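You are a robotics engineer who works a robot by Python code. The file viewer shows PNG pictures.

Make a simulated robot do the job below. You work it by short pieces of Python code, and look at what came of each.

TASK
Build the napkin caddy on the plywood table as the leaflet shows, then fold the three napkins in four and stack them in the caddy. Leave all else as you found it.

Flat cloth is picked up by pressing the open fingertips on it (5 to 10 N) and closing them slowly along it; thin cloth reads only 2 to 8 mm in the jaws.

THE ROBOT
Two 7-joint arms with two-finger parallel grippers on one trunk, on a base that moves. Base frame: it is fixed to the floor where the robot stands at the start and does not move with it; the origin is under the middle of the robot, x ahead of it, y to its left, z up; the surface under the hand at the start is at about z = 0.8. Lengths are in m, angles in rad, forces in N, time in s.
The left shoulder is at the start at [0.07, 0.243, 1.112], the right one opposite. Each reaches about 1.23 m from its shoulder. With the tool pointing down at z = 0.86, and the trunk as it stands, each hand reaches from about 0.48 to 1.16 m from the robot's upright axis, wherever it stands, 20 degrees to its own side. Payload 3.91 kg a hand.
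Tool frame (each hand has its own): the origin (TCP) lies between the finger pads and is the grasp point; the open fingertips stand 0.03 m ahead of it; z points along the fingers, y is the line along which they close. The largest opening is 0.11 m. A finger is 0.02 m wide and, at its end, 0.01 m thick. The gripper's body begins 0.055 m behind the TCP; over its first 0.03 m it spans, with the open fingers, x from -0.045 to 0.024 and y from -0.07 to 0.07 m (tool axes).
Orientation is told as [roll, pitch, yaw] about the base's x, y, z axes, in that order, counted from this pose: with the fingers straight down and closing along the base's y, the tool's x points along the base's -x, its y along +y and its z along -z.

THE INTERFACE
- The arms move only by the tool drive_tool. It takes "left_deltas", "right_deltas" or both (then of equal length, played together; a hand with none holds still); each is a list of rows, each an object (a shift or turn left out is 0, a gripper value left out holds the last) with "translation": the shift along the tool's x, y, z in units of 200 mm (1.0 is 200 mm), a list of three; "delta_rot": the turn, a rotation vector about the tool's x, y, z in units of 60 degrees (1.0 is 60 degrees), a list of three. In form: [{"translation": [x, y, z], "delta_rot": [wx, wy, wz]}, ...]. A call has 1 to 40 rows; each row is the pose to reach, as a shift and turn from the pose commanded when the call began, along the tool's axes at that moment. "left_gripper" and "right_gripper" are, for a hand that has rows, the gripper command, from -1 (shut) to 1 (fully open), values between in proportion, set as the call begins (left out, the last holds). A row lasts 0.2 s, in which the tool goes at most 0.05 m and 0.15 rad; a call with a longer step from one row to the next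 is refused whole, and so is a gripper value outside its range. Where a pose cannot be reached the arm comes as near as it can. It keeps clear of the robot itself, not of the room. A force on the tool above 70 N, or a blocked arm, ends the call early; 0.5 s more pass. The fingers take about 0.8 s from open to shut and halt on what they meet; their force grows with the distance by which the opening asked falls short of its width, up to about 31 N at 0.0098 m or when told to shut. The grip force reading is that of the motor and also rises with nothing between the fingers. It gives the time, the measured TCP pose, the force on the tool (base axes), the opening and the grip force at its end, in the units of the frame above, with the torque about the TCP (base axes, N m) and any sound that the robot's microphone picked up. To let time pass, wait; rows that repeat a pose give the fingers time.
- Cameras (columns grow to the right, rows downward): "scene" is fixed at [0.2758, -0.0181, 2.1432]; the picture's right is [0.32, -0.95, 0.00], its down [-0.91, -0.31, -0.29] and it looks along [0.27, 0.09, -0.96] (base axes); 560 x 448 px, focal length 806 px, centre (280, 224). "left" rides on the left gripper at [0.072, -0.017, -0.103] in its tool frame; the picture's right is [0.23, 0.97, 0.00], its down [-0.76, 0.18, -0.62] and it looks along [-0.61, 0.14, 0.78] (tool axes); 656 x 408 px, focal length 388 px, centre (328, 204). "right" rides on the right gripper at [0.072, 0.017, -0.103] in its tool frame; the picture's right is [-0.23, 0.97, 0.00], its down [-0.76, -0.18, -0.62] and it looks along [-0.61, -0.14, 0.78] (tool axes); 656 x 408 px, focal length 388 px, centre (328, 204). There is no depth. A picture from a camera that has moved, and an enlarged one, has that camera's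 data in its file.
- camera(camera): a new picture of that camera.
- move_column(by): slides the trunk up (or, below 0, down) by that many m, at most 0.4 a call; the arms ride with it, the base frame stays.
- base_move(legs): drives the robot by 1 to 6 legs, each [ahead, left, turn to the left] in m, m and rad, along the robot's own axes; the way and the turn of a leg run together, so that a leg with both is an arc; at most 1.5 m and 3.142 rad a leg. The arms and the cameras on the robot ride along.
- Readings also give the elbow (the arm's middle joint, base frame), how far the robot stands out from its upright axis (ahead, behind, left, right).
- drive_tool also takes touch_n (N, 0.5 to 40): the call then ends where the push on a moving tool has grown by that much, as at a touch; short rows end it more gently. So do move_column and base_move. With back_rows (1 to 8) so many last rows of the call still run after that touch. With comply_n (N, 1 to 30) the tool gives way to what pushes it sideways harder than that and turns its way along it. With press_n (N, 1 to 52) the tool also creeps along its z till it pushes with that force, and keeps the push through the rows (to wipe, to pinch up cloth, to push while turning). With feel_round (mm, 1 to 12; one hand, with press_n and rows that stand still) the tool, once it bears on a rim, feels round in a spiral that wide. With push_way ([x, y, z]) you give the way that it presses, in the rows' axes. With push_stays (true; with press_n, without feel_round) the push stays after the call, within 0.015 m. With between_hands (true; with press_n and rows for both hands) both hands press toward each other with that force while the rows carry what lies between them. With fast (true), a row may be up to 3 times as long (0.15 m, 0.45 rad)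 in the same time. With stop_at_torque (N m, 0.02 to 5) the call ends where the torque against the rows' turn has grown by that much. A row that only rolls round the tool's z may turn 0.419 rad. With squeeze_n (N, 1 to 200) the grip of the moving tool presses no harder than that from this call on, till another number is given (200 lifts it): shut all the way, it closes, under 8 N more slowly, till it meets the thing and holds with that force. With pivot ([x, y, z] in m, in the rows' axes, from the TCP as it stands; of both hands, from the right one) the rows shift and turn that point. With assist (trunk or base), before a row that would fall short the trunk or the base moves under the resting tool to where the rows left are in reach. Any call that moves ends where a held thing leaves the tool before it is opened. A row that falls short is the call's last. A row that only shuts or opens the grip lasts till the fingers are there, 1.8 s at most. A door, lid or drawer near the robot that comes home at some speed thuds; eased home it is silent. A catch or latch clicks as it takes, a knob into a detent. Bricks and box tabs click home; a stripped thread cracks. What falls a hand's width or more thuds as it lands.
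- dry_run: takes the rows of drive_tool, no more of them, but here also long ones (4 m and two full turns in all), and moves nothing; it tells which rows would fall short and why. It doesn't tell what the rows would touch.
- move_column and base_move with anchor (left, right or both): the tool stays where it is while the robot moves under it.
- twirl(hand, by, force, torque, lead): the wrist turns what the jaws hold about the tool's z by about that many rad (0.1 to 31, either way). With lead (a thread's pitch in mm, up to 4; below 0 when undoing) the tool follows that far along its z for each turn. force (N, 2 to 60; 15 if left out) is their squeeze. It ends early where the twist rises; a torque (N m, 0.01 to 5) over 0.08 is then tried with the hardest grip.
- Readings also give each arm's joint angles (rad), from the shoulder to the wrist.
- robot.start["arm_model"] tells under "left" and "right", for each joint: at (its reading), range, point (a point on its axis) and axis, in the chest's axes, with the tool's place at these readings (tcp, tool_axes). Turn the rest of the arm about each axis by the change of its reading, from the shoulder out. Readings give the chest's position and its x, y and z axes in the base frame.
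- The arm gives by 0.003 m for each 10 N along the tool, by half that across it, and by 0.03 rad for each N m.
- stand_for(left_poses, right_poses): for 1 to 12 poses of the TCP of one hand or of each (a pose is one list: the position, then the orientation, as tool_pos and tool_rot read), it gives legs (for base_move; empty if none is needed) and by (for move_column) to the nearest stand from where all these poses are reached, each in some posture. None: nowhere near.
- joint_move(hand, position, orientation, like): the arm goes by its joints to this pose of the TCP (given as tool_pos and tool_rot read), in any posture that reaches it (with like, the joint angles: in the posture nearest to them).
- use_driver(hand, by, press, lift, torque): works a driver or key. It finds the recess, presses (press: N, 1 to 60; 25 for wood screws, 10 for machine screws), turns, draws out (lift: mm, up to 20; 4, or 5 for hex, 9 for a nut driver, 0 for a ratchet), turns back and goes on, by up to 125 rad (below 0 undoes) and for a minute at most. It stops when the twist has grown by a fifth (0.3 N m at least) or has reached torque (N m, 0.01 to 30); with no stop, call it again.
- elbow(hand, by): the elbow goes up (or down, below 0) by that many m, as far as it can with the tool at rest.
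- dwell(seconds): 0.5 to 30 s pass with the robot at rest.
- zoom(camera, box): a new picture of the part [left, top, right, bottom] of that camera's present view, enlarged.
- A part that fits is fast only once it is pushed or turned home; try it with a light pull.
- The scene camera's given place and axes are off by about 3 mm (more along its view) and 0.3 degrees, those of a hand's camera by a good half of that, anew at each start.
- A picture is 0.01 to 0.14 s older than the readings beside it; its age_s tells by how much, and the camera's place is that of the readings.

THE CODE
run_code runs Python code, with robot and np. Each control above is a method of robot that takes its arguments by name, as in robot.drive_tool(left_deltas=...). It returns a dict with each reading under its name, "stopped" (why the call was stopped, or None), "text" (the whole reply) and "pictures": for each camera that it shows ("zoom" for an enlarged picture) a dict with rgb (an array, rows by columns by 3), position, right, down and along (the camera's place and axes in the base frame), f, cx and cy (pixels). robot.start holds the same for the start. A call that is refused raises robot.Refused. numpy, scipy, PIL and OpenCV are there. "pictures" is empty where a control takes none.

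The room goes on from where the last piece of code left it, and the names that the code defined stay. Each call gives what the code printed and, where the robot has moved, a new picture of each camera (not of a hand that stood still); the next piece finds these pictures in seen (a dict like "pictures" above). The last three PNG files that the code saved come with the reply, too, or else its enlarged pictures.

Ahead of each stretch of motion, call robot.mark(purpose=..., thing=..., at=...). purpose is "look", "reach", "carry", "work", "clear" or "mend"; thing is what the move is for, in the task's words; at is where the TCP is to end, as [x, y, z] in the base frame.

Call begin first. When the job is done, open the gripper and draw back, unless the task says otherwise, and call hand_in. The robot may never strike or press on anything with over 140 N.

Request:
begin()

```text
The code runs in /workdir/runs/start0.
t: 0.0
left_tool_pos: [0.8344, 0.3856, 0.9643]
left_tool_rot: [0.002, 0.0, -0.002]
left_ft_force: [0.0, 0.0, 0.0]
left_torque: [0.0, 0.0, 0.0]
left_grip_width: 0.11
left_grasp_force: 0.0
left_joint angles: [1.515, 0.956, -1.4, 1.628, 1.539, -1.693, 0.667]
left_elbow: [0.412, 0.663, 1.1]
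right_tool_pos: [0.7666, -0.394, 0.9815]
right_tool_rot: [0.0, 0.0, 0.0]
right_ft_force: [0.0, 0.0, 0.0]
right_torque: [0.0, 0.0, 0.0]
right_grip_width: 0.11
right_grasp_force: 0.0
right_joint angles: [1.517, 1.063, -1.374, 1.799, -1.569, 1.717, -2.407]
right_elbow: [0.365, -0.697, 1.104]
trunk travel left (down, up): [-0.557, 0.383]
robot x, y, heading: [0.0026, 0.0009, -0.001]
stands out: [0.89, 0.27, 0.75, 0.79]
chest position: [0.0106, -0.0002, 1.1115]
chest axes: [[1.0, 0.0, -0.0096], [0.0, 1.0, 0.0002], [0.0096, -0.0002, 1.0]]
at 0 s; pictures: scene, right, left
```

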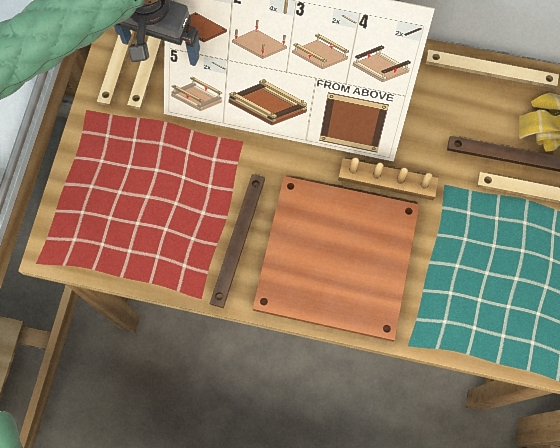

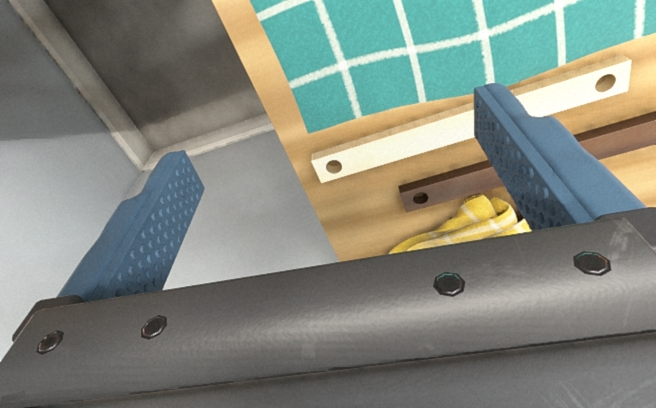

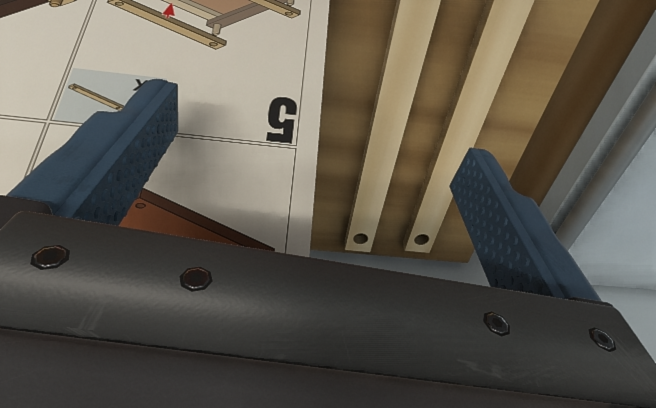

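```python
from PIL import Image
import json
print(robot.start.keys())
print({k:v for k,v in robot.start.items() if k not in ('pictures','text')})
def save(p,name,scale=1):
    im=Image.fromarray(p['rgb'])
    if scale!=1: im=im.resize((int(im.width*scale),int(im.height*scale)),Image.LANCZOS)
    im.save(name)
z=robot.zoom(camera='scene',box=[150,0,440,170])
print(z['pictures'].keys(), {k:v for k,v in z['pictures']['zoom'].items() if k!='rgb'}, z['pictures']['zoom']['rgb'].shape)
save(z['pictures']['zoom'],'a.png',2)
z=robot.zoom(camera='scene',box=[225,0,335,88]);save(z['pictures']['zoom'],'b.png',1.5)
z=robot.zoom(camera='scene',box=[325,0,435,88]);save(z['pictures']['zoom'],'c.png',1.5)
```

```text
dict_keys(['stopped', 'text', 't', 'left_tool_pos', 'left_tool_rot', 'left_ft_force', 'left_torque', 'left_grip_width', 'left_grasp_force', 'left_joint angles', 'left_elbow', 'right_tool_pos', 'right_tool_rot', 'right_ft_force', 'right_torque', 'right_grip_width', 'right_grasp_force', 'right_joint angles', 'right_elbow', 'trunk travel left (down, up)', 'robot x, y, heading', 'stands out', 'chest position', 'chest axes', 'pictures', 'arm_model'])
{'stopped': None, 't': 0.0, 'left_tool_pos': [0.8344, 0.3856, 0.9643], 'left_tool_rot': [0.002, 0.0, -0.002], 'left_ft_force': [0.0, 0.0, 0.0], 'left_torque': [0.0, 0.0, 0.0], 'left_grip_width': 0.11, 'left_grasp_force': 0.0, 'left_joint angles': [1.515, 0.956, -1.4, 1.628, 1.539, -1.693, 0.667], 'left_elbow': [0.412, 0.663, 1.1], 'right_tool_pos': [0.7666, -0.394, 0.9815], 'right_tool_rot': [0.0, 0.0, 0.0], 'right_ft_force': [0.0, 0.0, 0.0], 'right_torque': [0.0, 0.0, 0.0], 'right_grip_width': 0.11, 'right_grasp_force': 0.0, 'right_joint angles': [1.517, 1.063, -1.374, 1.799, -1.569, 1.717, -2.407], 'right_elbow': [0.365, -0.697, 1.104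], 'trunk travel left (down, up)': [-0.557, 0.383], 'robot x, y, heading': [0.0026, 0.0009, -0.001], 'stands out': [0.89, 0.27, 0.75, 0.79], 'chest position': [0.0106, -0.0002, 1.1115], 'chest axes': [[1.0, 0.0, -0.0096], [0.0, 1.0, 0.0002], [0.0096, -0.0002, 1.0]], 'arm_model': {'left': {'at': [1.51564, 0.95592, -1.39888, 1.62822, 1.53973, -1.69297, 0.66602], 'range': [[-1.15192, 2.96706], [-0.40143, 2.56563], [-2.56563, 2.56563], [0.03491, 2.51327], [-2.86234, 2.86234], [-2.00713, 2.00713], [-3.00197, 3.00197]], 'point': [[0.0594, 0.1561, 0.0013], [0.0594, 0.2427, 0.0013], [0.1529, 0.3752, -0.003], [0.4012, 0.6634, -0.008], [0.5484, 0.5943, 0.0129], [0.8123, 0.3858, 0.059], [0.8133, 0.3858, 0.004]], 'axis': [[0.0, -1.0, 0.0002], [0.0456, 0.0002, 0.999], [-0.5763, -0.8168, 0.0265], [0.0947, -0.0989, -0.9906], [-0.7774, 0.6142, -0.1356], [-0.6186, -0.7856, -0.0121], [-0.0185, -0.0009, 0.9998]], 'slides': [False, False, False, False, False, False, False], 'tcp': [0.8158, 0.386, -0.131], 'tool_axes': [[-0.9998, 0.0011, -0.0184], [0.0011, 1.0, 0.0009], [0.0185, 0.0009, -0.9998]]}, 'right': {'at': [1.51756, 1.06291, -1.37445, 1.80031, -1.56835, 1.71653, -2.40646], 'range': [[-1.15192, 2.96706], [-0.40143, 2.56563], [-2.56563, 2.56563], [0.03491, 2.51327], [-2.86234, 2.86234], [-2.00713, 2.00713], [-3.00197, 3.00197]], 'point': [[0.0594, -0.1556, 0.0014], [0.0594, -0.2423, 0.0014], [0.1382, -0.384, -0.0021], [0.3542, -0.6971, -0.0042], [0.4959, -0.6187, 0.0216], [0.7443, -0.3935, 0.0753], [0.7453, -0.3936, 0.0203]], 'axis': [[0.0, -1.0, 0.0002], [-0.0437, -0.0002, -0.999], [0.4859, -0.8738, -0.0211], [-0.1274, -0.0947, 0.9873], [0.7315, 0.6633, 0.158], [-0.6702, 0.7421, -0.0129], [0.0183, -0.0009, -0.9998]], 'slides': [False, False, False, False, False, False, False], 'tcp':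 [0.7477, -0.3937, -0.1147], 'tool_axes': [[-0.9998, 0.0005, -0.0183], [0.0005, 1.0, -0.0008], [0.0183, -0.0009, -0.9998]]}}}
dict_keys(['zoom']) {'position': array([ 0.2758, -0.0181,  2.1432]), 'right': array([ 0.3234, -0.9463,  0.    ]), 'down': array([-0.9063, -0.3098, -0.2874]), 'along': array([ 0.2719,  0.0929, -0.9578]), 'f': 1557.5, 'cx': 251.0, 'cy': 432.6, 'age_s': 0.049} (448, 560, 3)
at 0 s; pictures: a.png, b.png, c.png
```

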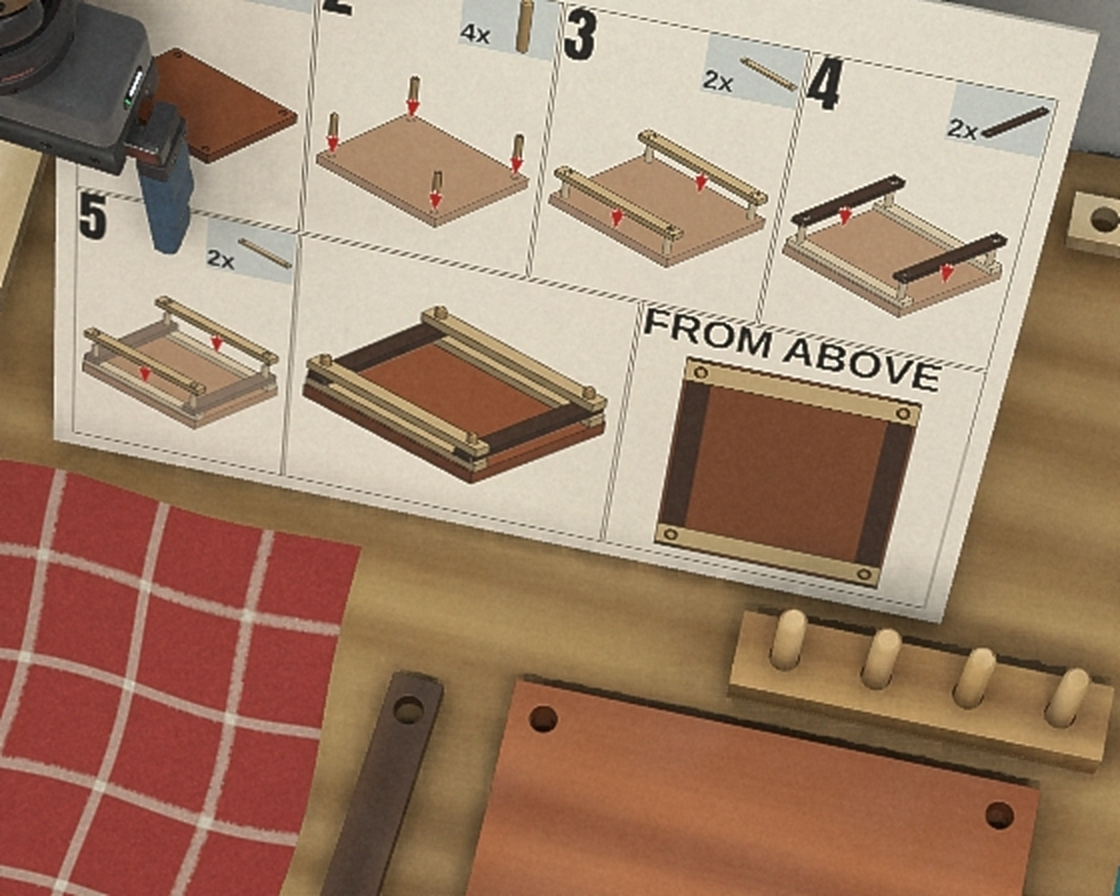

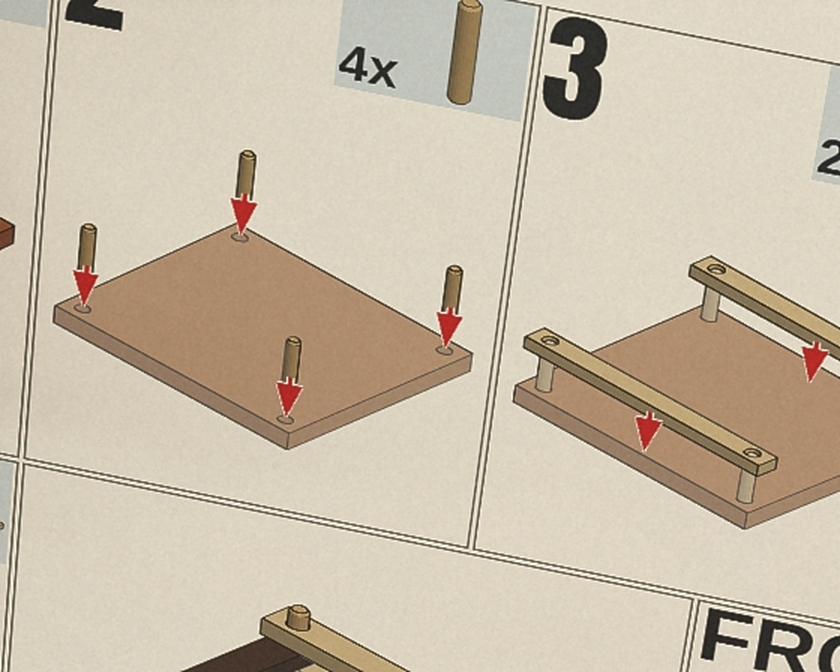

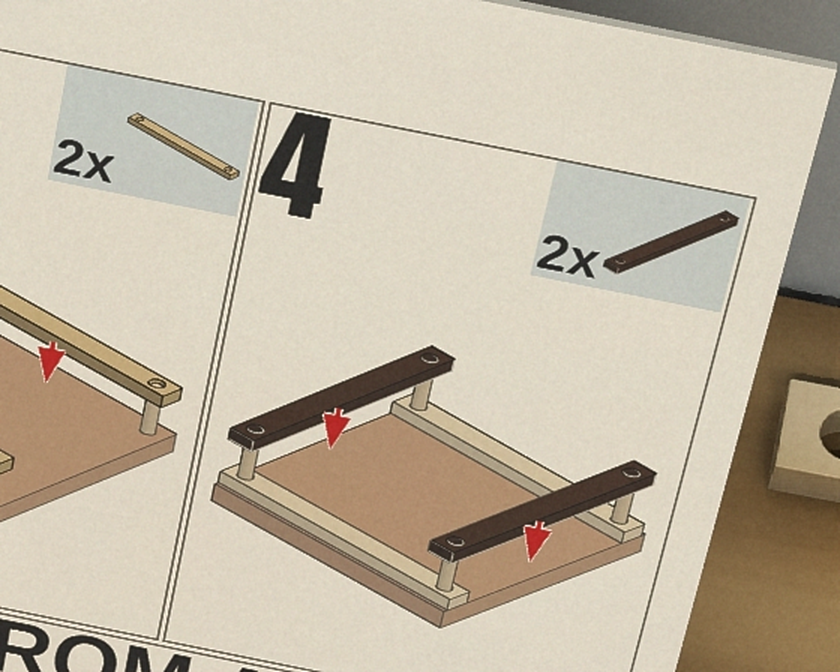

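```python
z=robot.zoom(camera='scene',box=[160,60,400,165]);save(z['pictures']['zoom'],'a.png',2)
z=robot.zoom(camera='scene',box=[380,20,560,220]);save(z['pictures']['zoom'],'b.png',2)
z=robot.zoom(camera='scene',box=[0,0,280,224]);save(z['pictures']['zoom'],'c.png',2)
```

```text
at 0 s; pictures: a.png, b.png, c.png
```

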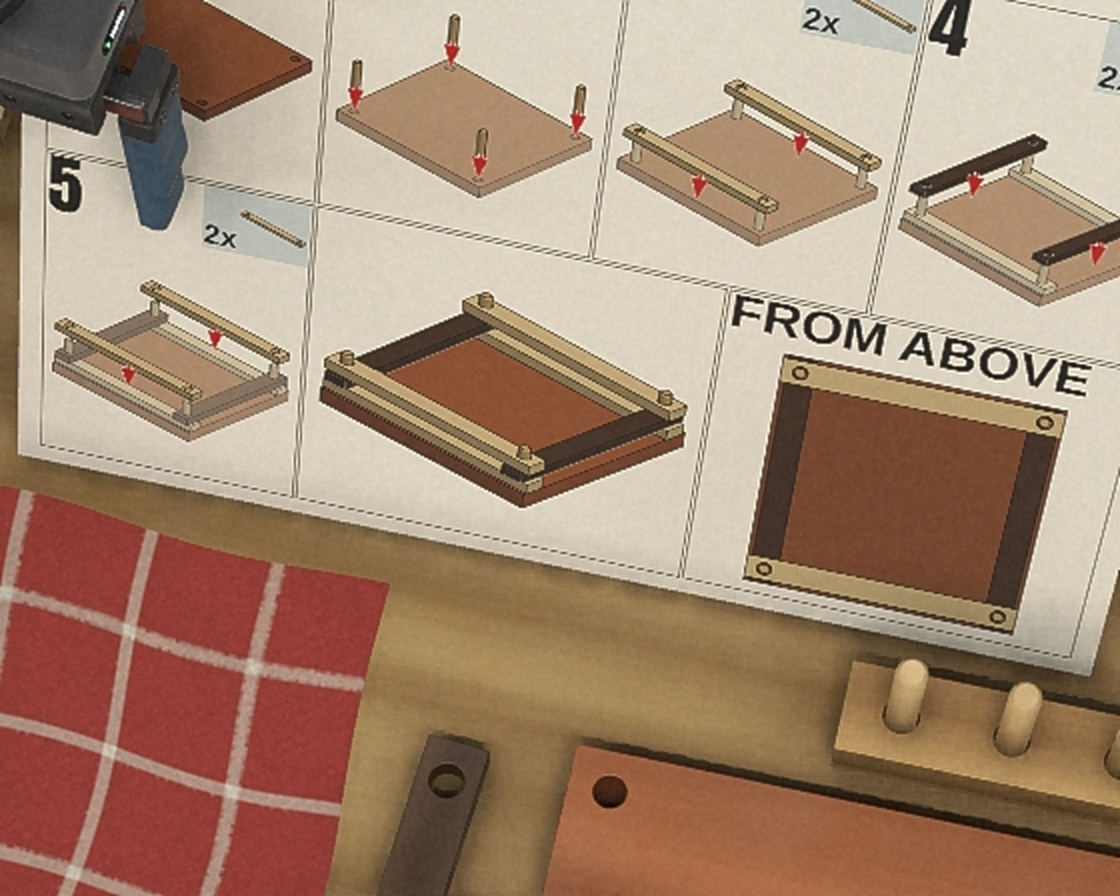

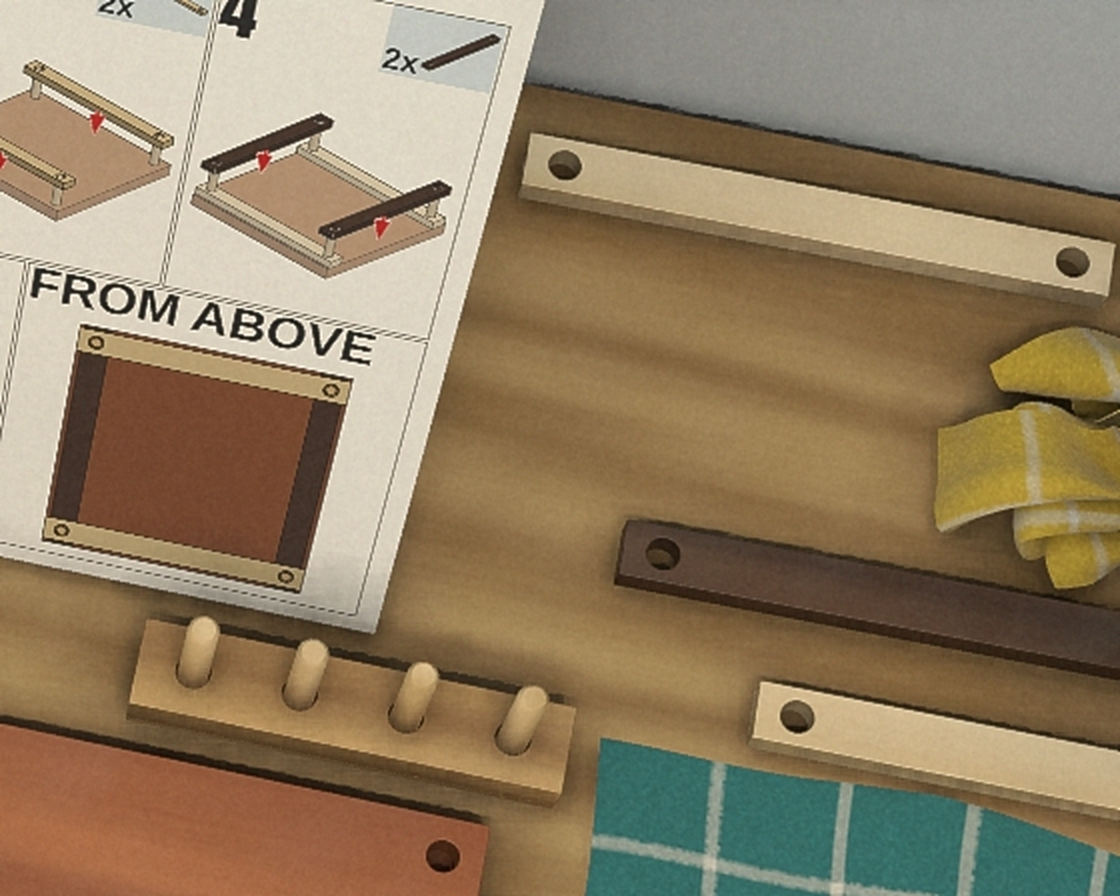

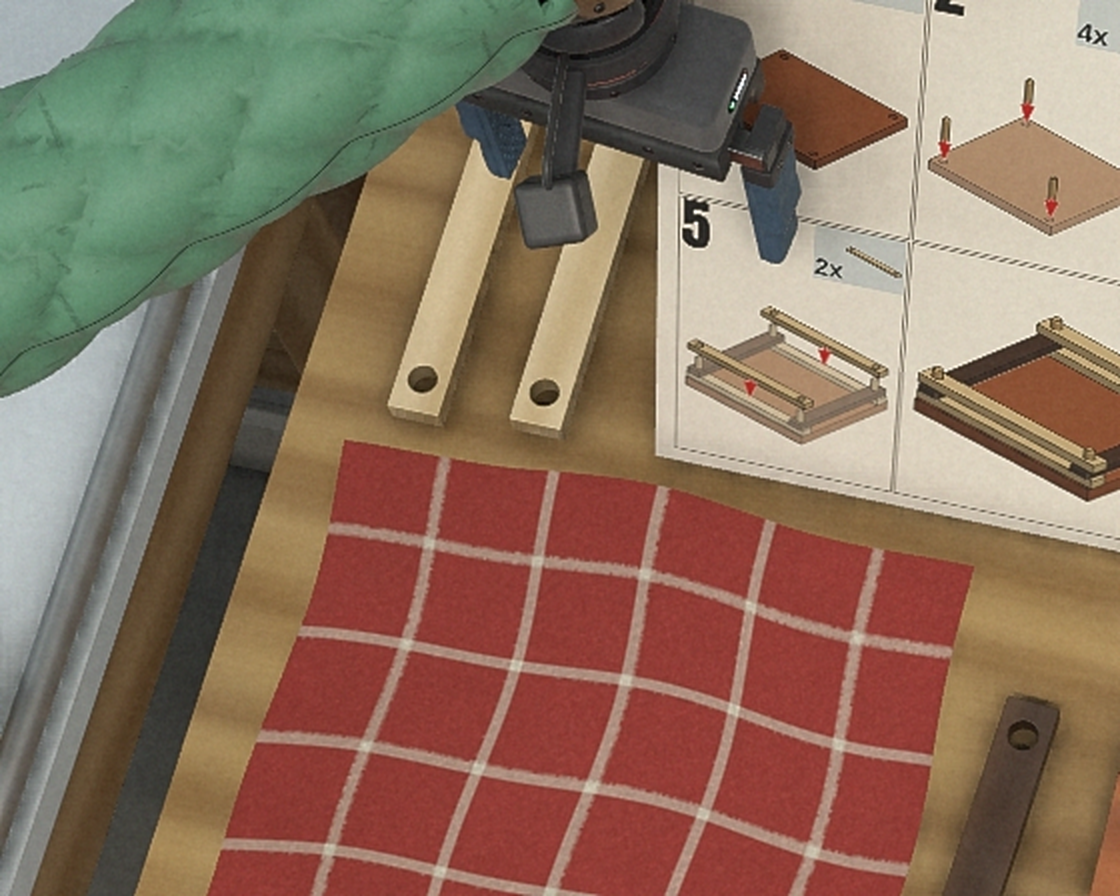

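```python
import time, cv2
from scipy.spatial.transform import Rotation as Rot
np.set_printoptions(precision=4,suppress=True,linewidth=150)
def ray(p,u,v):
    d=np.array(p['along'])+(u-p['cx'])/p['f']*np.array(p['right'])+(v-p['cy'])/p['f']*np.array(p['down'])
    return np.array(p['position']),d/np.linalg.norm(d)
def onz(p,u,v,z):
    o,d=ray(p,u,v); return o+d*(z-o[2])/d[2]
def proj(p,X):
    X=np.asarray(X,float)-np.array(p['position'])
    a=X@np.array(p['along'])
    return np.stack([p['cx']+p['f']*(X@np.array(p['right']))/a, p['cy']+p['f']*(X@np.array(p['down']))/a],-1)
def tri(obs):
    A=np.zeros((3,3));b=np.zeros(3)
    for p,u,v in obs:
        o,d=ray(p,u,v);M=np.eye(3)-np.outer(d,d);A+=M;b+=M@o
    X=np.linalg.solve(A,b)
    return X,[np.round(proj(p,X)-[u,v],1) for p,u,v in obs]
def ortho(p,z,xr,yr,res=0.001,grid=0.05):
    xs=np.arange(xr[1],xr[0],-res);ys=np.arange(yr[1],yr[0],-res)
    Y,X=np.meshgrid(ys,xs);P=np.stack([X,Y,np.full_like(X,z)],-1)
    uv=proj(p,P).astype(np.float32)
    im=cv2.remap(p['rgb'],uv[...,0],uv[...,1],cv2.INTER_CUBIC)
    im=np.ascontiguousarray(im)
    if grid:
        ov=im.copy()
        for x in np.arange(np.ceil(xr[0]/grid)*grid,xr[1],grid):
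            r=int(round((xr[1]-x)/res));cv2.line(ov,(0,r),(im.shape[1],r),(0,0,255),1);cv2.putText(im,'%.2f'%x,(0,r-2),0,0.4,(255,255,255),1);cv2.putText(ov,'%.2f'%x,(0,r-2),0,0.4,(255,255,255),1)
        for y in np.arange(np.ceil(yr[0]/grid)*grid,yr[1],grid):
            c=int(round((yr[1]-y)/res));cv2.line(ov,(c,0),(c,im.shape[0]),(0,0,255),1);cv2.putText(im,'%.2f'%y,(c+2,10),0,0.4,(255,255,255),1);cv2.putText(ov,'%.2f'%y,(c+2,10),0,0.4,(255,255,255),1)
        im=cv2.addWeighted(im,0.65,ov,0.35,0)
    return im
S0=robot.start['pictures']
Image.fromarray(ortho(S0['scene'],0.8,(0.3,1.15),(-0.65,0.65))).save('a.png')
Image.fromarray(ortho(S0['right'],0.8,(0.3,1.15),(-0.75,0.15))).save('b.png')
Image.fromarray(ortho(S0['left'],0.8,(0.5,1.25),(0.0,0.75))).save('c.png')
```

```text
at 0 s; pictures: a.png, b.png, c.png
```

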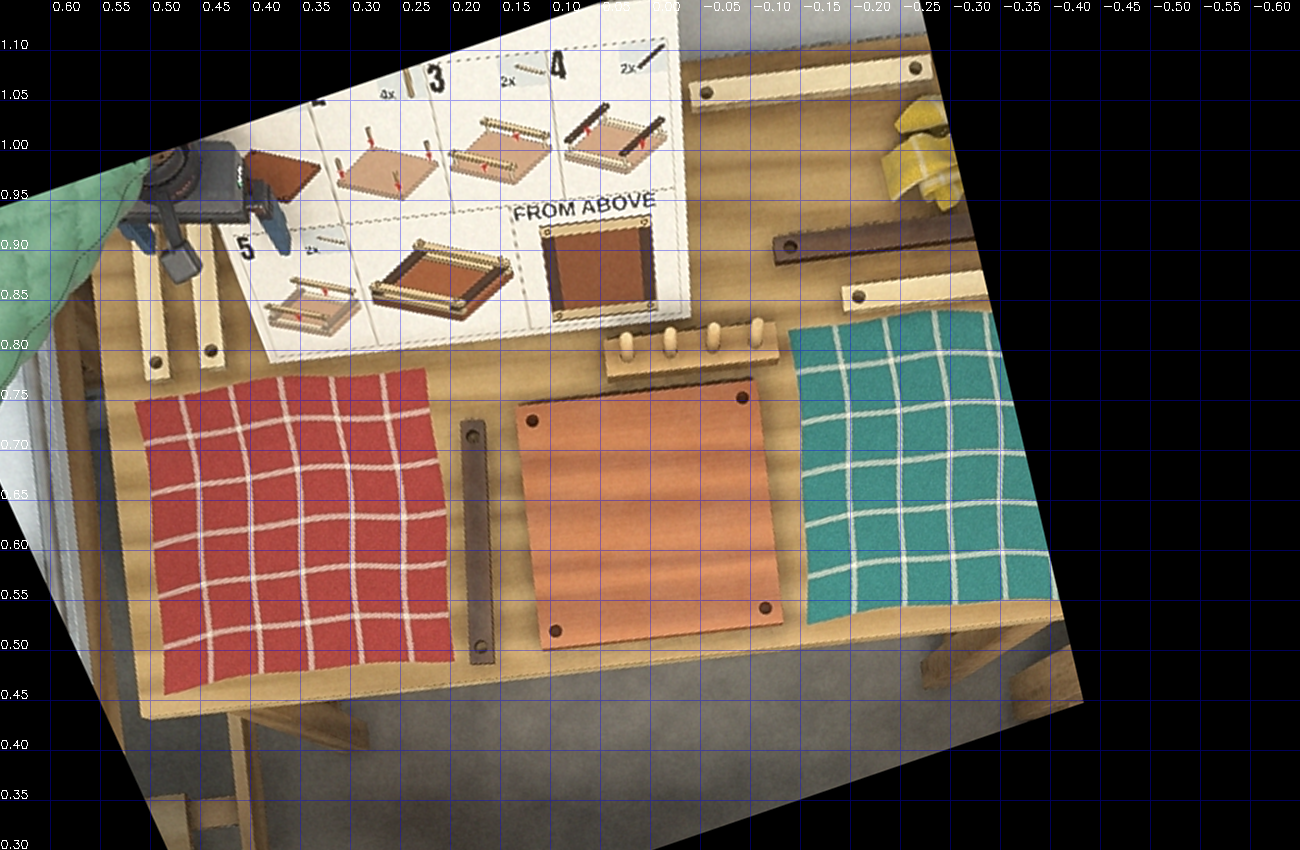

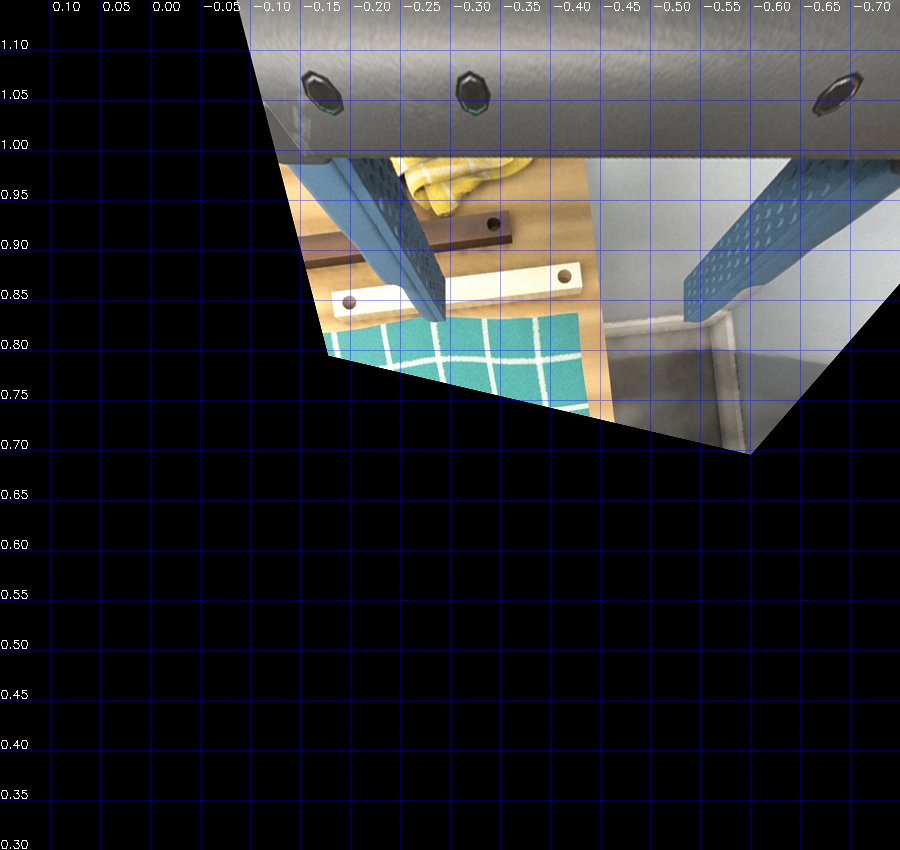

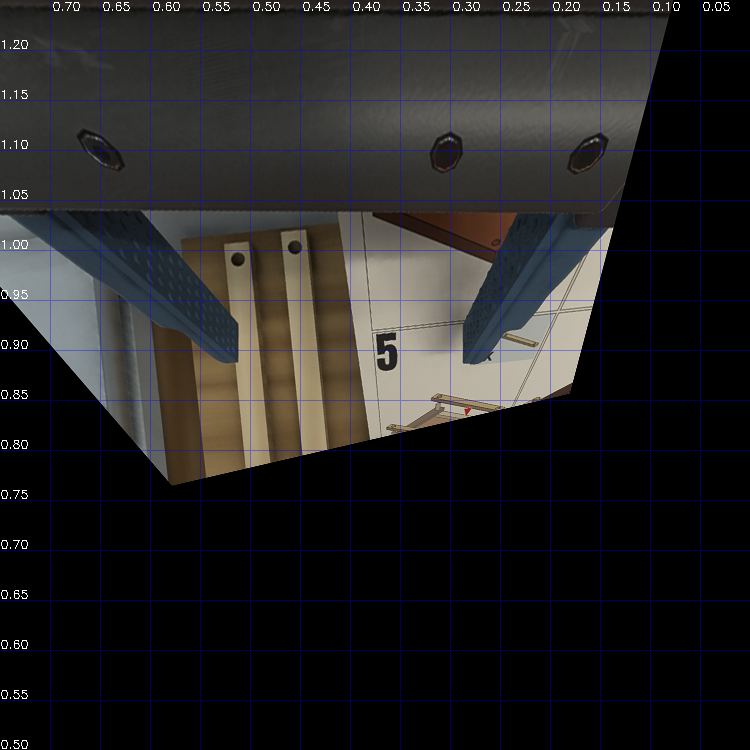

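```python
def zoom_at(cam,X,half,base=None):
    p=base if base is not None else robot.camera(camera=cam)['pictures'][cam]
    u,v=proj(p,X);H,W=p['rgb'].shape[:2];hw=half;hh=half*H/W
    u=np.clip(u,hw,W-hw);v=np.clip(v,hh,H-hh)
    return robot.zoom(camera=cam,box=[int(round(u-hw)),int(round(v-hh)),int(round(u+hw)),int(round(v+hh))])['pictures']['zoom']
Zr=zoom_at('scene',[0.79,-0.04,0.81],55,S0['scene']);save(Zr,'a.png',2)
Zb=zoom_at('scene',[0.72,0.145,0.81],46,S0['scene']);save(Zb,'b.png',2)
Zc=zoom_at('scene',[0.51,0.13,0.81],46,S0['scene']);save(Zc,'c.png',2)
print({k:v for k,v in Zr.items() if k!='rgb'})
print({k:v for k,v in S0['scene'].items() if k!='rgb'})
print({k:v for k,v in S0['left'].items() if k!='rgb'})
print({k:v for k,v in S0['right'].items() if k!='rgb'})
```

```text
{'position': array([ 0.2758, -0.0181,  2.1432]), 'right': array([ 0.3234, -0.9463,  0.    ]), 'down': array([-0.9063, -0.3098, -0.2874]), 'along': array([ 0.2719,  0.0929, -0.9578]), 'f': 4106.1, 'cx': -264.7, 'cy': 442.9, 'age_s': 0.049}
{'position': array([ 0.2758, -0.0181,  2.1432]), 'right': array([ 0.3234, -0.9463,  0.    ]), 'down': array([-0.9063, -0.3098, -0.2874]), 'along': array([ 0.2719,  0.0929, -0.9578]), 'f': 806.5, 'cx': 280.0, 'cy': 224.0, 'age_s': 0.049}
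{'position': array([0.7615, 0.3677, 1.0681]), 'right': array([-0.2255,  0.9743,  0.0019]), 'down': array([0.7625, 0.1752, 0.6228]), 'along': array([ 0.6064,  0.1419, -0.7824]), 'f': 387.7, 'cx': 328.0, 'cy': 204.0, 'age_s': 0.048}
{'position': array([ 0.6931, -0.3765,  1.085 ]), 'right': array([0.2285, 0.9735, 0.    ]), 'down': array([ 0.762 , -0.1788,  0.6223]), 'along': array([ 0.6059, -0.1422, -0.7827]), 'f': 387.7, 'cx': 328.0, 'cy': 204.0, 'age_s': 0.038}
at 0 s; pictures: a.png, b.png, c.png
```

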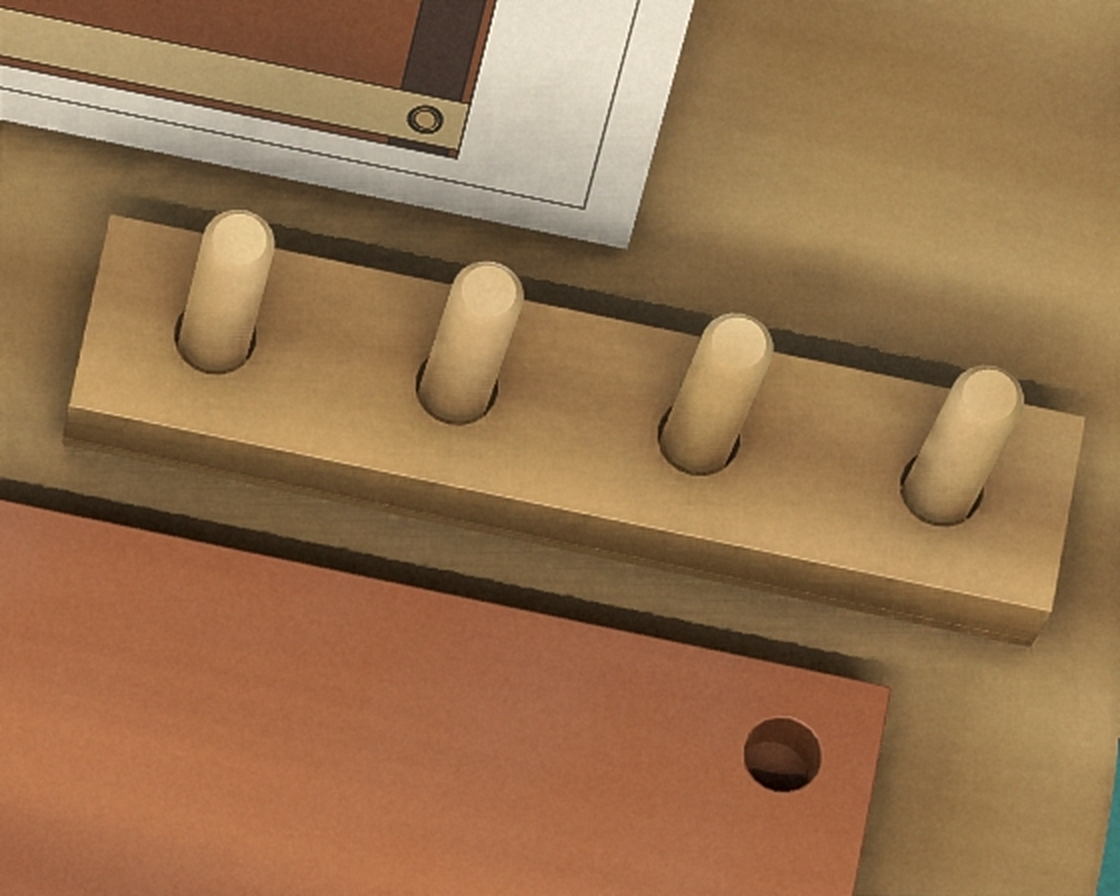

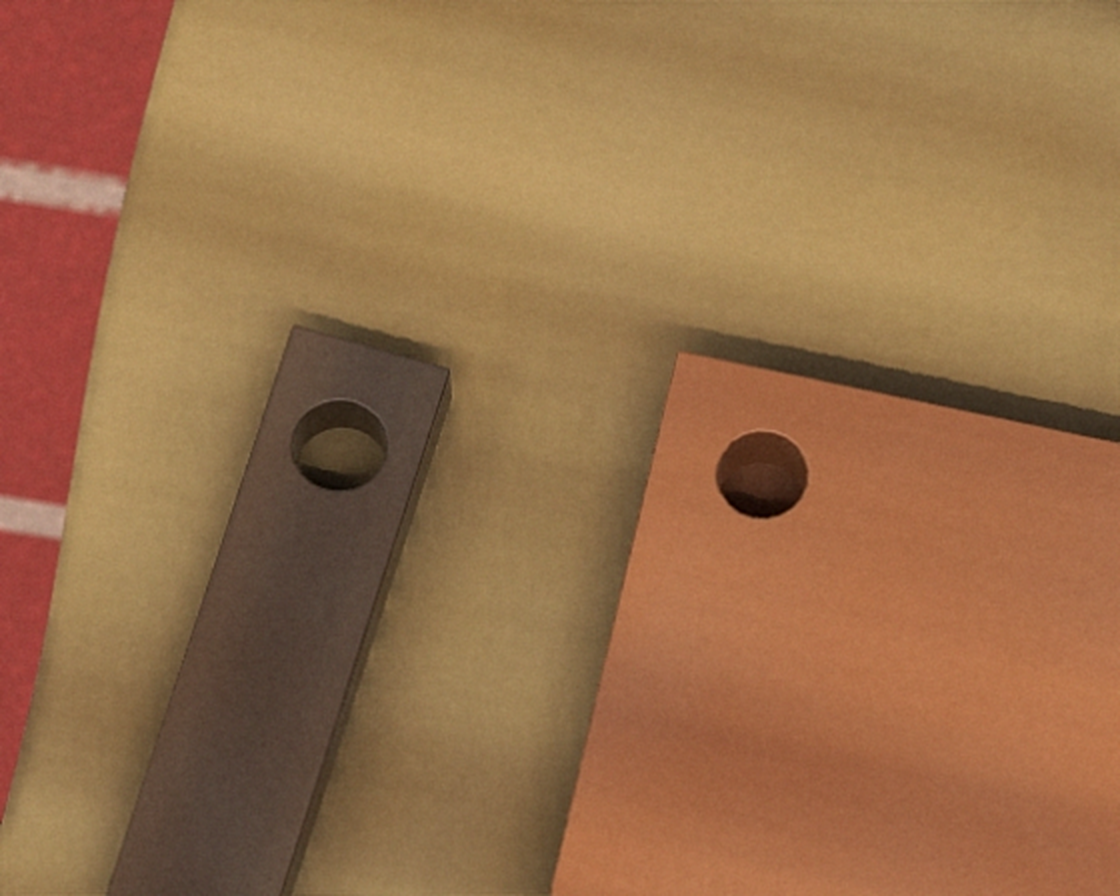

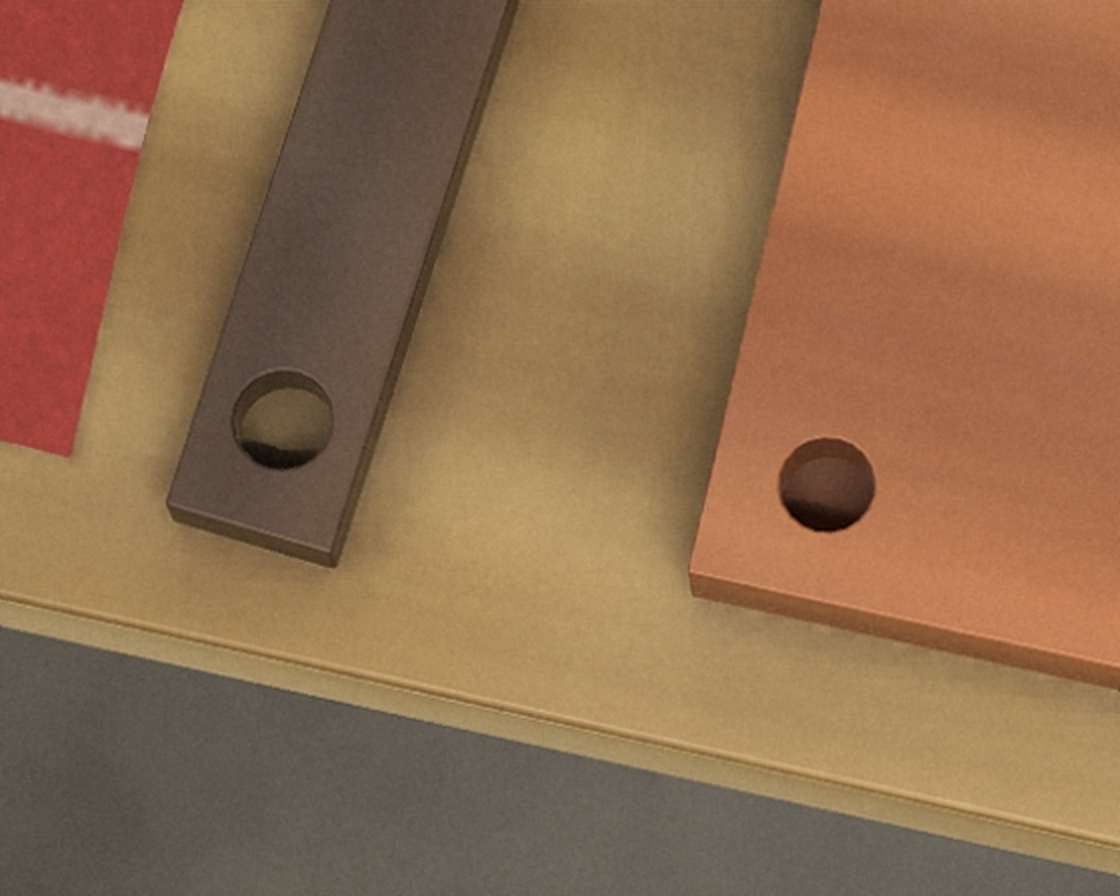

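```python
from scipy.ndimage import map_coordinates, gaussian_filter
from scipy.optimize import least_squares
def fit_circle(p,X,r0,search=0.002,arc=None,n=90,fixr=False,it=3,sig=1.0):
    # fit a level circle at height X[2]; returns centre, radius, rms, edge pixels
    img=gaussian_filter(p['rgb'].astype(float),(sig,sig,0))
    c=np.array(X,float);r=r0
    th=np.linspace(0,2*np.pi,n,endpoint=False) if arc is None else np.linspace(arc[0],arc[1],n)
    for k in range(it):
        s=search if k==0 else max(search*0.45**k,0.0005)
        rs=np.linspace(r-s,r+s,61)
        P=np.stack([c[0]+np.outer(np.cos(th),rs),c[1]+np.outer(np.sin(th),rs),np.full((n,61),c[2])],-1)
        uv=proj(p,P)
        val=np.stack([map_coordinates(img[...,i],[uv[...,1]-0.5,uv[...,0]-0.5],order=1,mode='nearest') for i in range(3)],-1)
        g=np.linalg.norm(np.gradient(val,axis=1),axis=-1)
        j=g.argmax(1);w=g.max(1);w=np.minimum(w/np.median(w),1.0)
        E=P[np.arange(n),j,:2]
        f=lambda q:w*(np.linalg.norm(E-q[:2],axis=1)-(r0 if fixr else q[2]))*1000
        sol=least_squares(f,[c[0],c[1],r],loss='cauchy',f_scale=0.12)
        c[:2]=sol.x[:2];r=r0 if fixr else sol.x[2]
    return c,r,np.median(np.abs(f(sol.x))),uv[np.arange(n),j]
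def crop_fit(p,c,r,size=200,k=2.2):
    th=np.linspace(0,2*np.pi,40);C=proj(p,np.stack([c[0]+r*np.cos(th),c[1]+r*np.sin(th),np.full(40,c[2])],-1))
    m=C.mean(0);h=np.abs(C-m).max()*k;sc=size/(2*h)
    M=np.array([[sc,0,-(m[0]-0.5-h)*sc],[0,sc,-(m[1]-0.5-h)*sc]])
    im=cv2.warpAffine(p['rgb'],M,(size,size),flags=cv2.INTER_CUBIC)
    for q in C: cv2.circle(im,(int(round((q[0]-m[0]+h)*sc)),int(round((q[1]-m[1]+h)*sc))),1,(0,255,0),-1)
    return im
def sheet(ims,name,cols=5):
    while len(ims)%cols: ims=ims+[np.zeros_like(ims[0])]
    Image.fromarray(np.vstack([np.hstack(ims[i:i+cols]) for i in range(0,len(ims),cols)])).save(name)
guess={'bFL':(0.729,0.118),'bFR':(0.752,-0.092),'bNL':(0.519,0.095),'bNR':(0.542,-0.115),
'd1F':(0.714,0.177),'d1N':(0.503,0.169),'d2L':(0.903,-0.140),'r1L':(0.853,-0.208),'r2L':(1.057,-0.056),'r2R':(1.082,-0.265),'l1N':(0.788,0.494),'l2N':(0.799,0.439)}
ZS={};ims=[];M0={}
for k,(x,y) in guess.items():
    u,v=proj(S0['scene'],[x,y,0.8]);zz=0.812 if k[0]=='b' else 0.81
    X=onz(S0['scene'],u,v,zz)
    ZS[k]=zoom_at('scene',X,46,S0['scene'])
    c,r,e,_=fit_circle(ZS[k],X,0.0067,0.0025);M0[k]=c
    print(k,c,round(r*2000,2),round(e,3));ims.append(crop_fit(ZS[k],c,r))
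sheet(ims,'a.png',6)
for a,b in [('bFL','bFR'),('bNL','bNR'),('bFL','bNL'),('bFR','bNR'),('d1F','d1N'),('r2L','r2R')]:
    d=M0[a]-M0[b];print(a,b,np.linalg.norm(d),np.degrees(np.arctan2(d[1],d[0])))
```

```text
bFL [0.7251 0.1157 0.812 ] 13.12 0.058
bFR [ 0.7479 -0.0925  0.812 ] 13.15 0.062
bNL [0.5168 0.0927 0.812 ] 13.24 0.045
bNR [ 0.5396 -0.1153  0.812 ] 13.2 0.045
d1F [0.7102 0.1752 0.81  ] 13.88 0.069
d1N [0.5014 0.1669 0.81  ] 13.97 0.067
d2L [ 0.898  -0.1402  0.81  ] 13.82 0.065
r1L [ 0.8486 -0.208   0.81  ] 13.7 0.047
r2L [ 1.051  -0.0568  0.81  ] 13.73 0.044
r2R [ 1.0755 -0.2642  0.81  ] 13.7 0.049
l1N [0.7836 0.4894 0.81  ] 13.76 0.053
l2N [0.7952 0.4346 0.81  ] 13.74 0.052
bFL bFR 0.20943347477724011 96.2493678279461
bNL bNR 0.20925886120245416 96.26726506068385
bFL bNL 0.20953407075643443 6.292149033686793
bFR bNR 0.20946864785809213 6.244397697743336
d1F d1N 0.20894724728502145 2.2861163827831414
r2L r2R 0.20889294110664214 96.74639225187732
at 0 s; pictures: a.png
```

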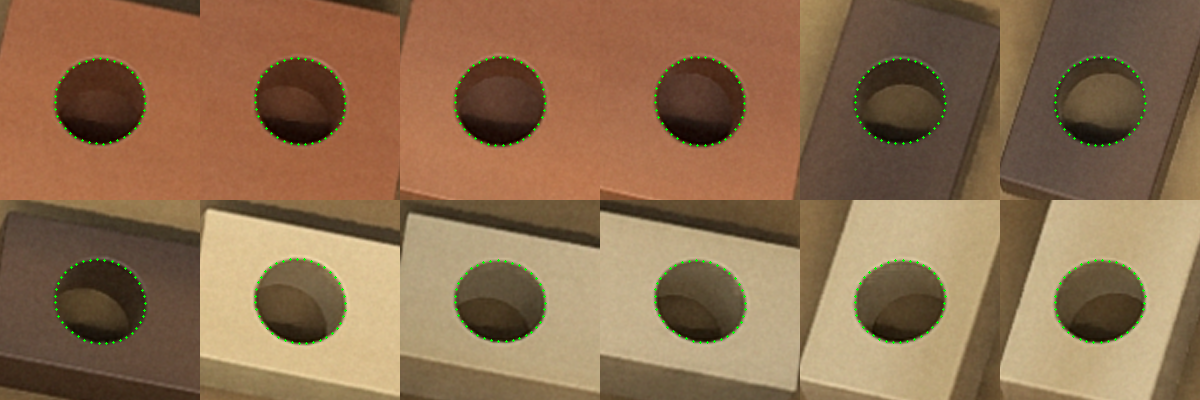

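```python
ims=[];ZH={}
for cam,k,uv in [('right','r1L',(606,83)),('right','r1R',(334,166)),('right','d2R',(420,198)),('left','l1F',(422,239)),('left','l2F',(361,239))]:
    X=onz(S0[cam],*uv,0.812);Z=zoom_at(cam,X,55,S0[cam]);ZH[k]=Z
    c,r,e,_=fit_circle(Z,X,0.0069,0.002,sig=2);M0[k+'_h']=c;print(k,c,r*2000,e);ims.append(crop_fit(Z,c,r))
sheet(ims,'a.png')
print(np.linalg.norm(M0['r1L_h']-M0['r1R_h']))
print(tri([(ZS['r1L'],*proj(ZS['r1L'],M0['r1L'])),(ZH['r1L'],*proj(ZH['r1L'],M0['r1L_h']))]))
Z5s=robot.zoom(camera='scene',box=[140,30,232,104])['pictures']['zoom'];save(Z5s,'b.png',1.5)
Z5l=robot.zoom(camera='left',box=[40,0,360,200])['pictures']['zoom'];save(Z5l,'c.png',1.5)
```

```text
r1L [ 0.8418 -0.206   0.812 ] 13.63028507724947 0.032006839298237034
r1R [ 0.867  -0.4121  0.812 ] 13.603508442192938 0.029438782383201315
d2R [ 0.9171 -0.3443  0.812 ] 13.469224098598664 0.05483735363317578
l1F [0.9812 0.5068 0.812 ] 13.620513774847243 0.059915394034637394
l2F [0.9927 0.4523 0.812 ] 13.587999196373678 0.06461337757124858
0.20765014093070228
(array([ 0.8438, -0.207 ,  0.8141]), [array([-4.1,  8.9]), array([-2.4, 23.8])])
at 0 s; pictures: a.png, b.png, c.png
```

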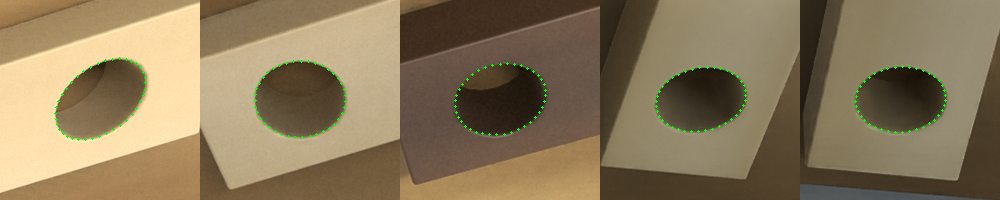

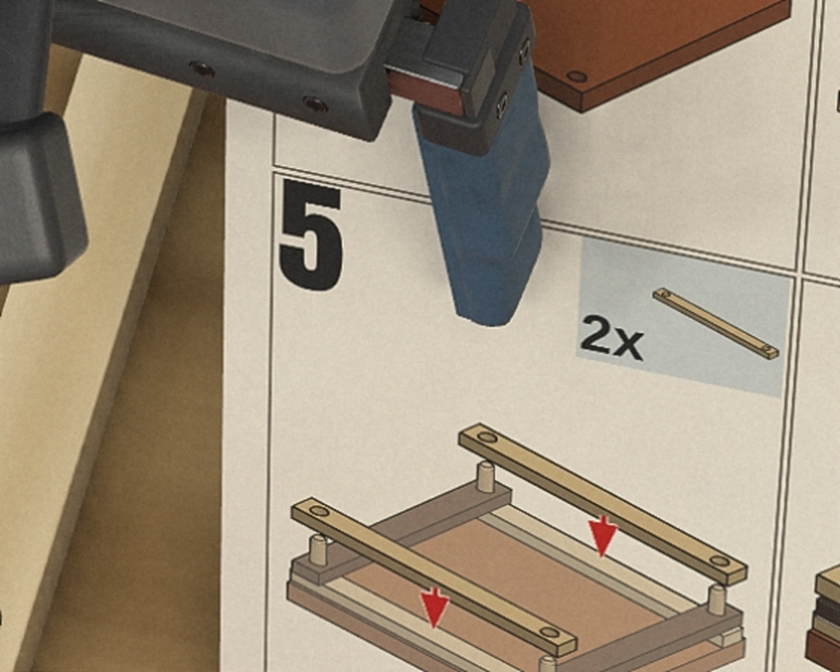

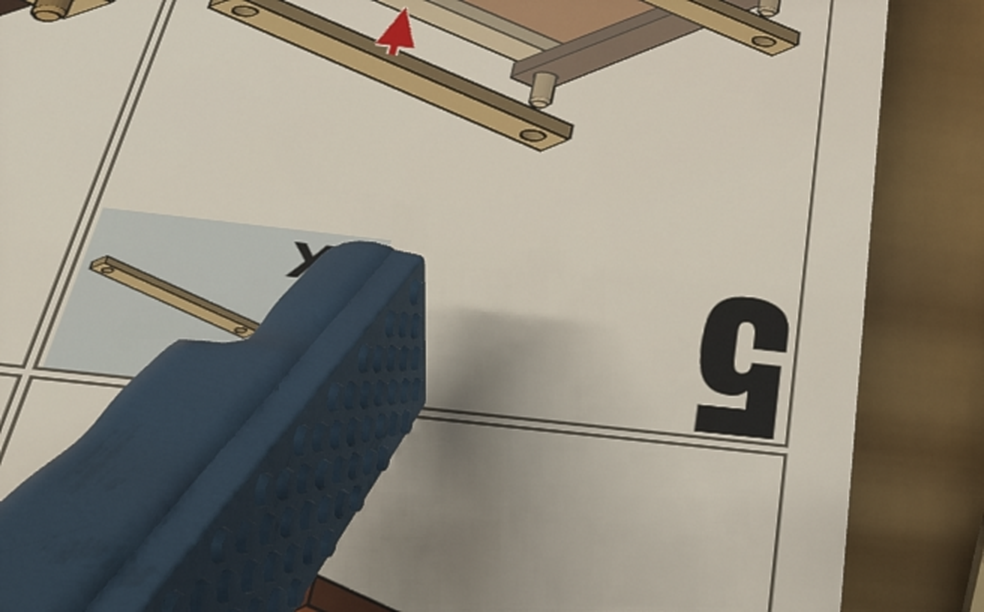

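```python
pairs=[((273,173),(787,445)),((487,437),(533,135)),((772,349),(108,268)),((795,277),(36,368)),((313,510),(764,41)),((720,561),(244,11))]
PL=[]
for a,b in pairs:
    X,e=tri([(Z5s,a[0]/1.5,a[1]/1.5),(Z5l,b[0]/1.5,b[1]/1.5)]);print(X,e);PL.append(X)
PL=np.array(PL);A=np.c_[PL[:,:2],np.ones(len(PL))];co=np.linalg.lstsq(A,PL[:,2],rcond=None)[0];print(co,np.degrees(np.arctan(np.hypot(*co[:2]))))
def onplane(p,u,v,co):
    o,d=ray(p,u,v);n=np.array([co[0],co[1],-1]);t=-(o@n+co[2])/(d@n);return o+t*d
for uv in [(163,114),(393,160),(434,8)]: print(uv,onplane(S0['scene'],*uv,co))
def height(p,top,bot,zb):
    B=onz(p,*bot,zb);o,d=ray(p,*top);t=((B[:2]-o[:2])@d[:2])/(d[:2]@d[:2]);return (o+t*d)[2]-zb,B
print('slat',height(Zc,(168/2,503/2),(171/2,518/2),0.8))
print('base',height(Zc,(690/2,574/2),(692/2,595/2),0.8))
print('rack',height(Zr,(1052/2,611/2),(1034/2,646/2),0.8),height(Zr,(69/2,406/2),(64/2,441/2),0.8))
print('peg',height(Zr,(990/2,392/2),(942/2,487/2),0.818),height(Zr,(240/2,237/2),(216/2,338/2),0.818))
```

```text
[0.8508 0.375  0.9215] [array([ 0.7, 13.9]), array([ 2.3, 17.4])]
[0.8271 0.3291 0.889 ] [array([-6.1, 12.1]), array([-5.2, 16.8])]
[0.8512 0.2782 0.9107] [array([-3. , 14.7]), array([ 0.2, 20.1])]
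[0.8597 0.2753 0.9255] [array([-1.5, 14.6]), array([ 2.1, 20. ])]
[0.8084 0.3589 0.878 ] [array([-7.1,  6.9]), array([-7.8, 10.4])]
[0.8244 0.2826 0.8725] [array([-6., 12.]), array([-4.1, 16.8])]
[ 1.1943  0.1601 -0.1507] 50.31174629893509
(163, 114) [0.7733 0.3707 0.8322]
(393, 160) [ 0.8237 -0.0394  0.8267]
(434, 8) [ 0.9988 -0.0241  1.0383]
slat (np.float64(0.00983613896610347), array([0.4851, 0.1782, 0.8   ]))
base (np.float64(0.015361958928589381), array([0.4982, 0.1062, 0.8   ]))
rack (np.float64(0.018377012206096666), array([ 0.785 , -0.1287,  0.8   ])) (np.float64(0.017492310455281546), array([0.7667, 0.0408, 0.8   ]))
peg (np.float64(0.046927966811739164), array([ 0.8007, -0.1046,  0.818 ])) (np.float64(0.04772703537679279), array([0.7865, 0.021 , 0.818 ]))
at 0 s; pictures: none, as the robot has not moved
```

```python
Zw=robot.zoom(camera='right',box=[80,70,320,220])['pictures']['zoom'];save(Zw,'a.png',1.6)
Zw2=robot.zoom(camera='left',box=[290,170,530,320])['pictures']['zoom'];save(Zw2,'b.png',1.6)
Zw3=robot.zoom(camera='scene',box=[400,0,560,128])['pictures']['zoom'];save(Zw3,'c.png',1.6)
# leaflet slope from its right edge being square to the bottom edge
BL=onz(S0['scene'],163,114,0.8);BR=onz(S0['scene'],393,160,0.8);e=(BL-BR)/np.linalg.norm(BL-BR)
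o,d=ray(S0['scene'],434,8);t=((BR-o)@e)/(d@e);TR=o+t*d;print(BL,BR,TR,np.degrees(np.arctan2(TR[2]-0.8,np.linalg.norm((TR-BR)[:2]))))
```

```text
[0.7855 0.3803 0.8   ] [ 0.8348 -0.0398  0.8   ] [ 0.9702 -0.0239  1.082 ] 64.20538188349275
at 0 s; pictures: a.png, b.png, c.png
```

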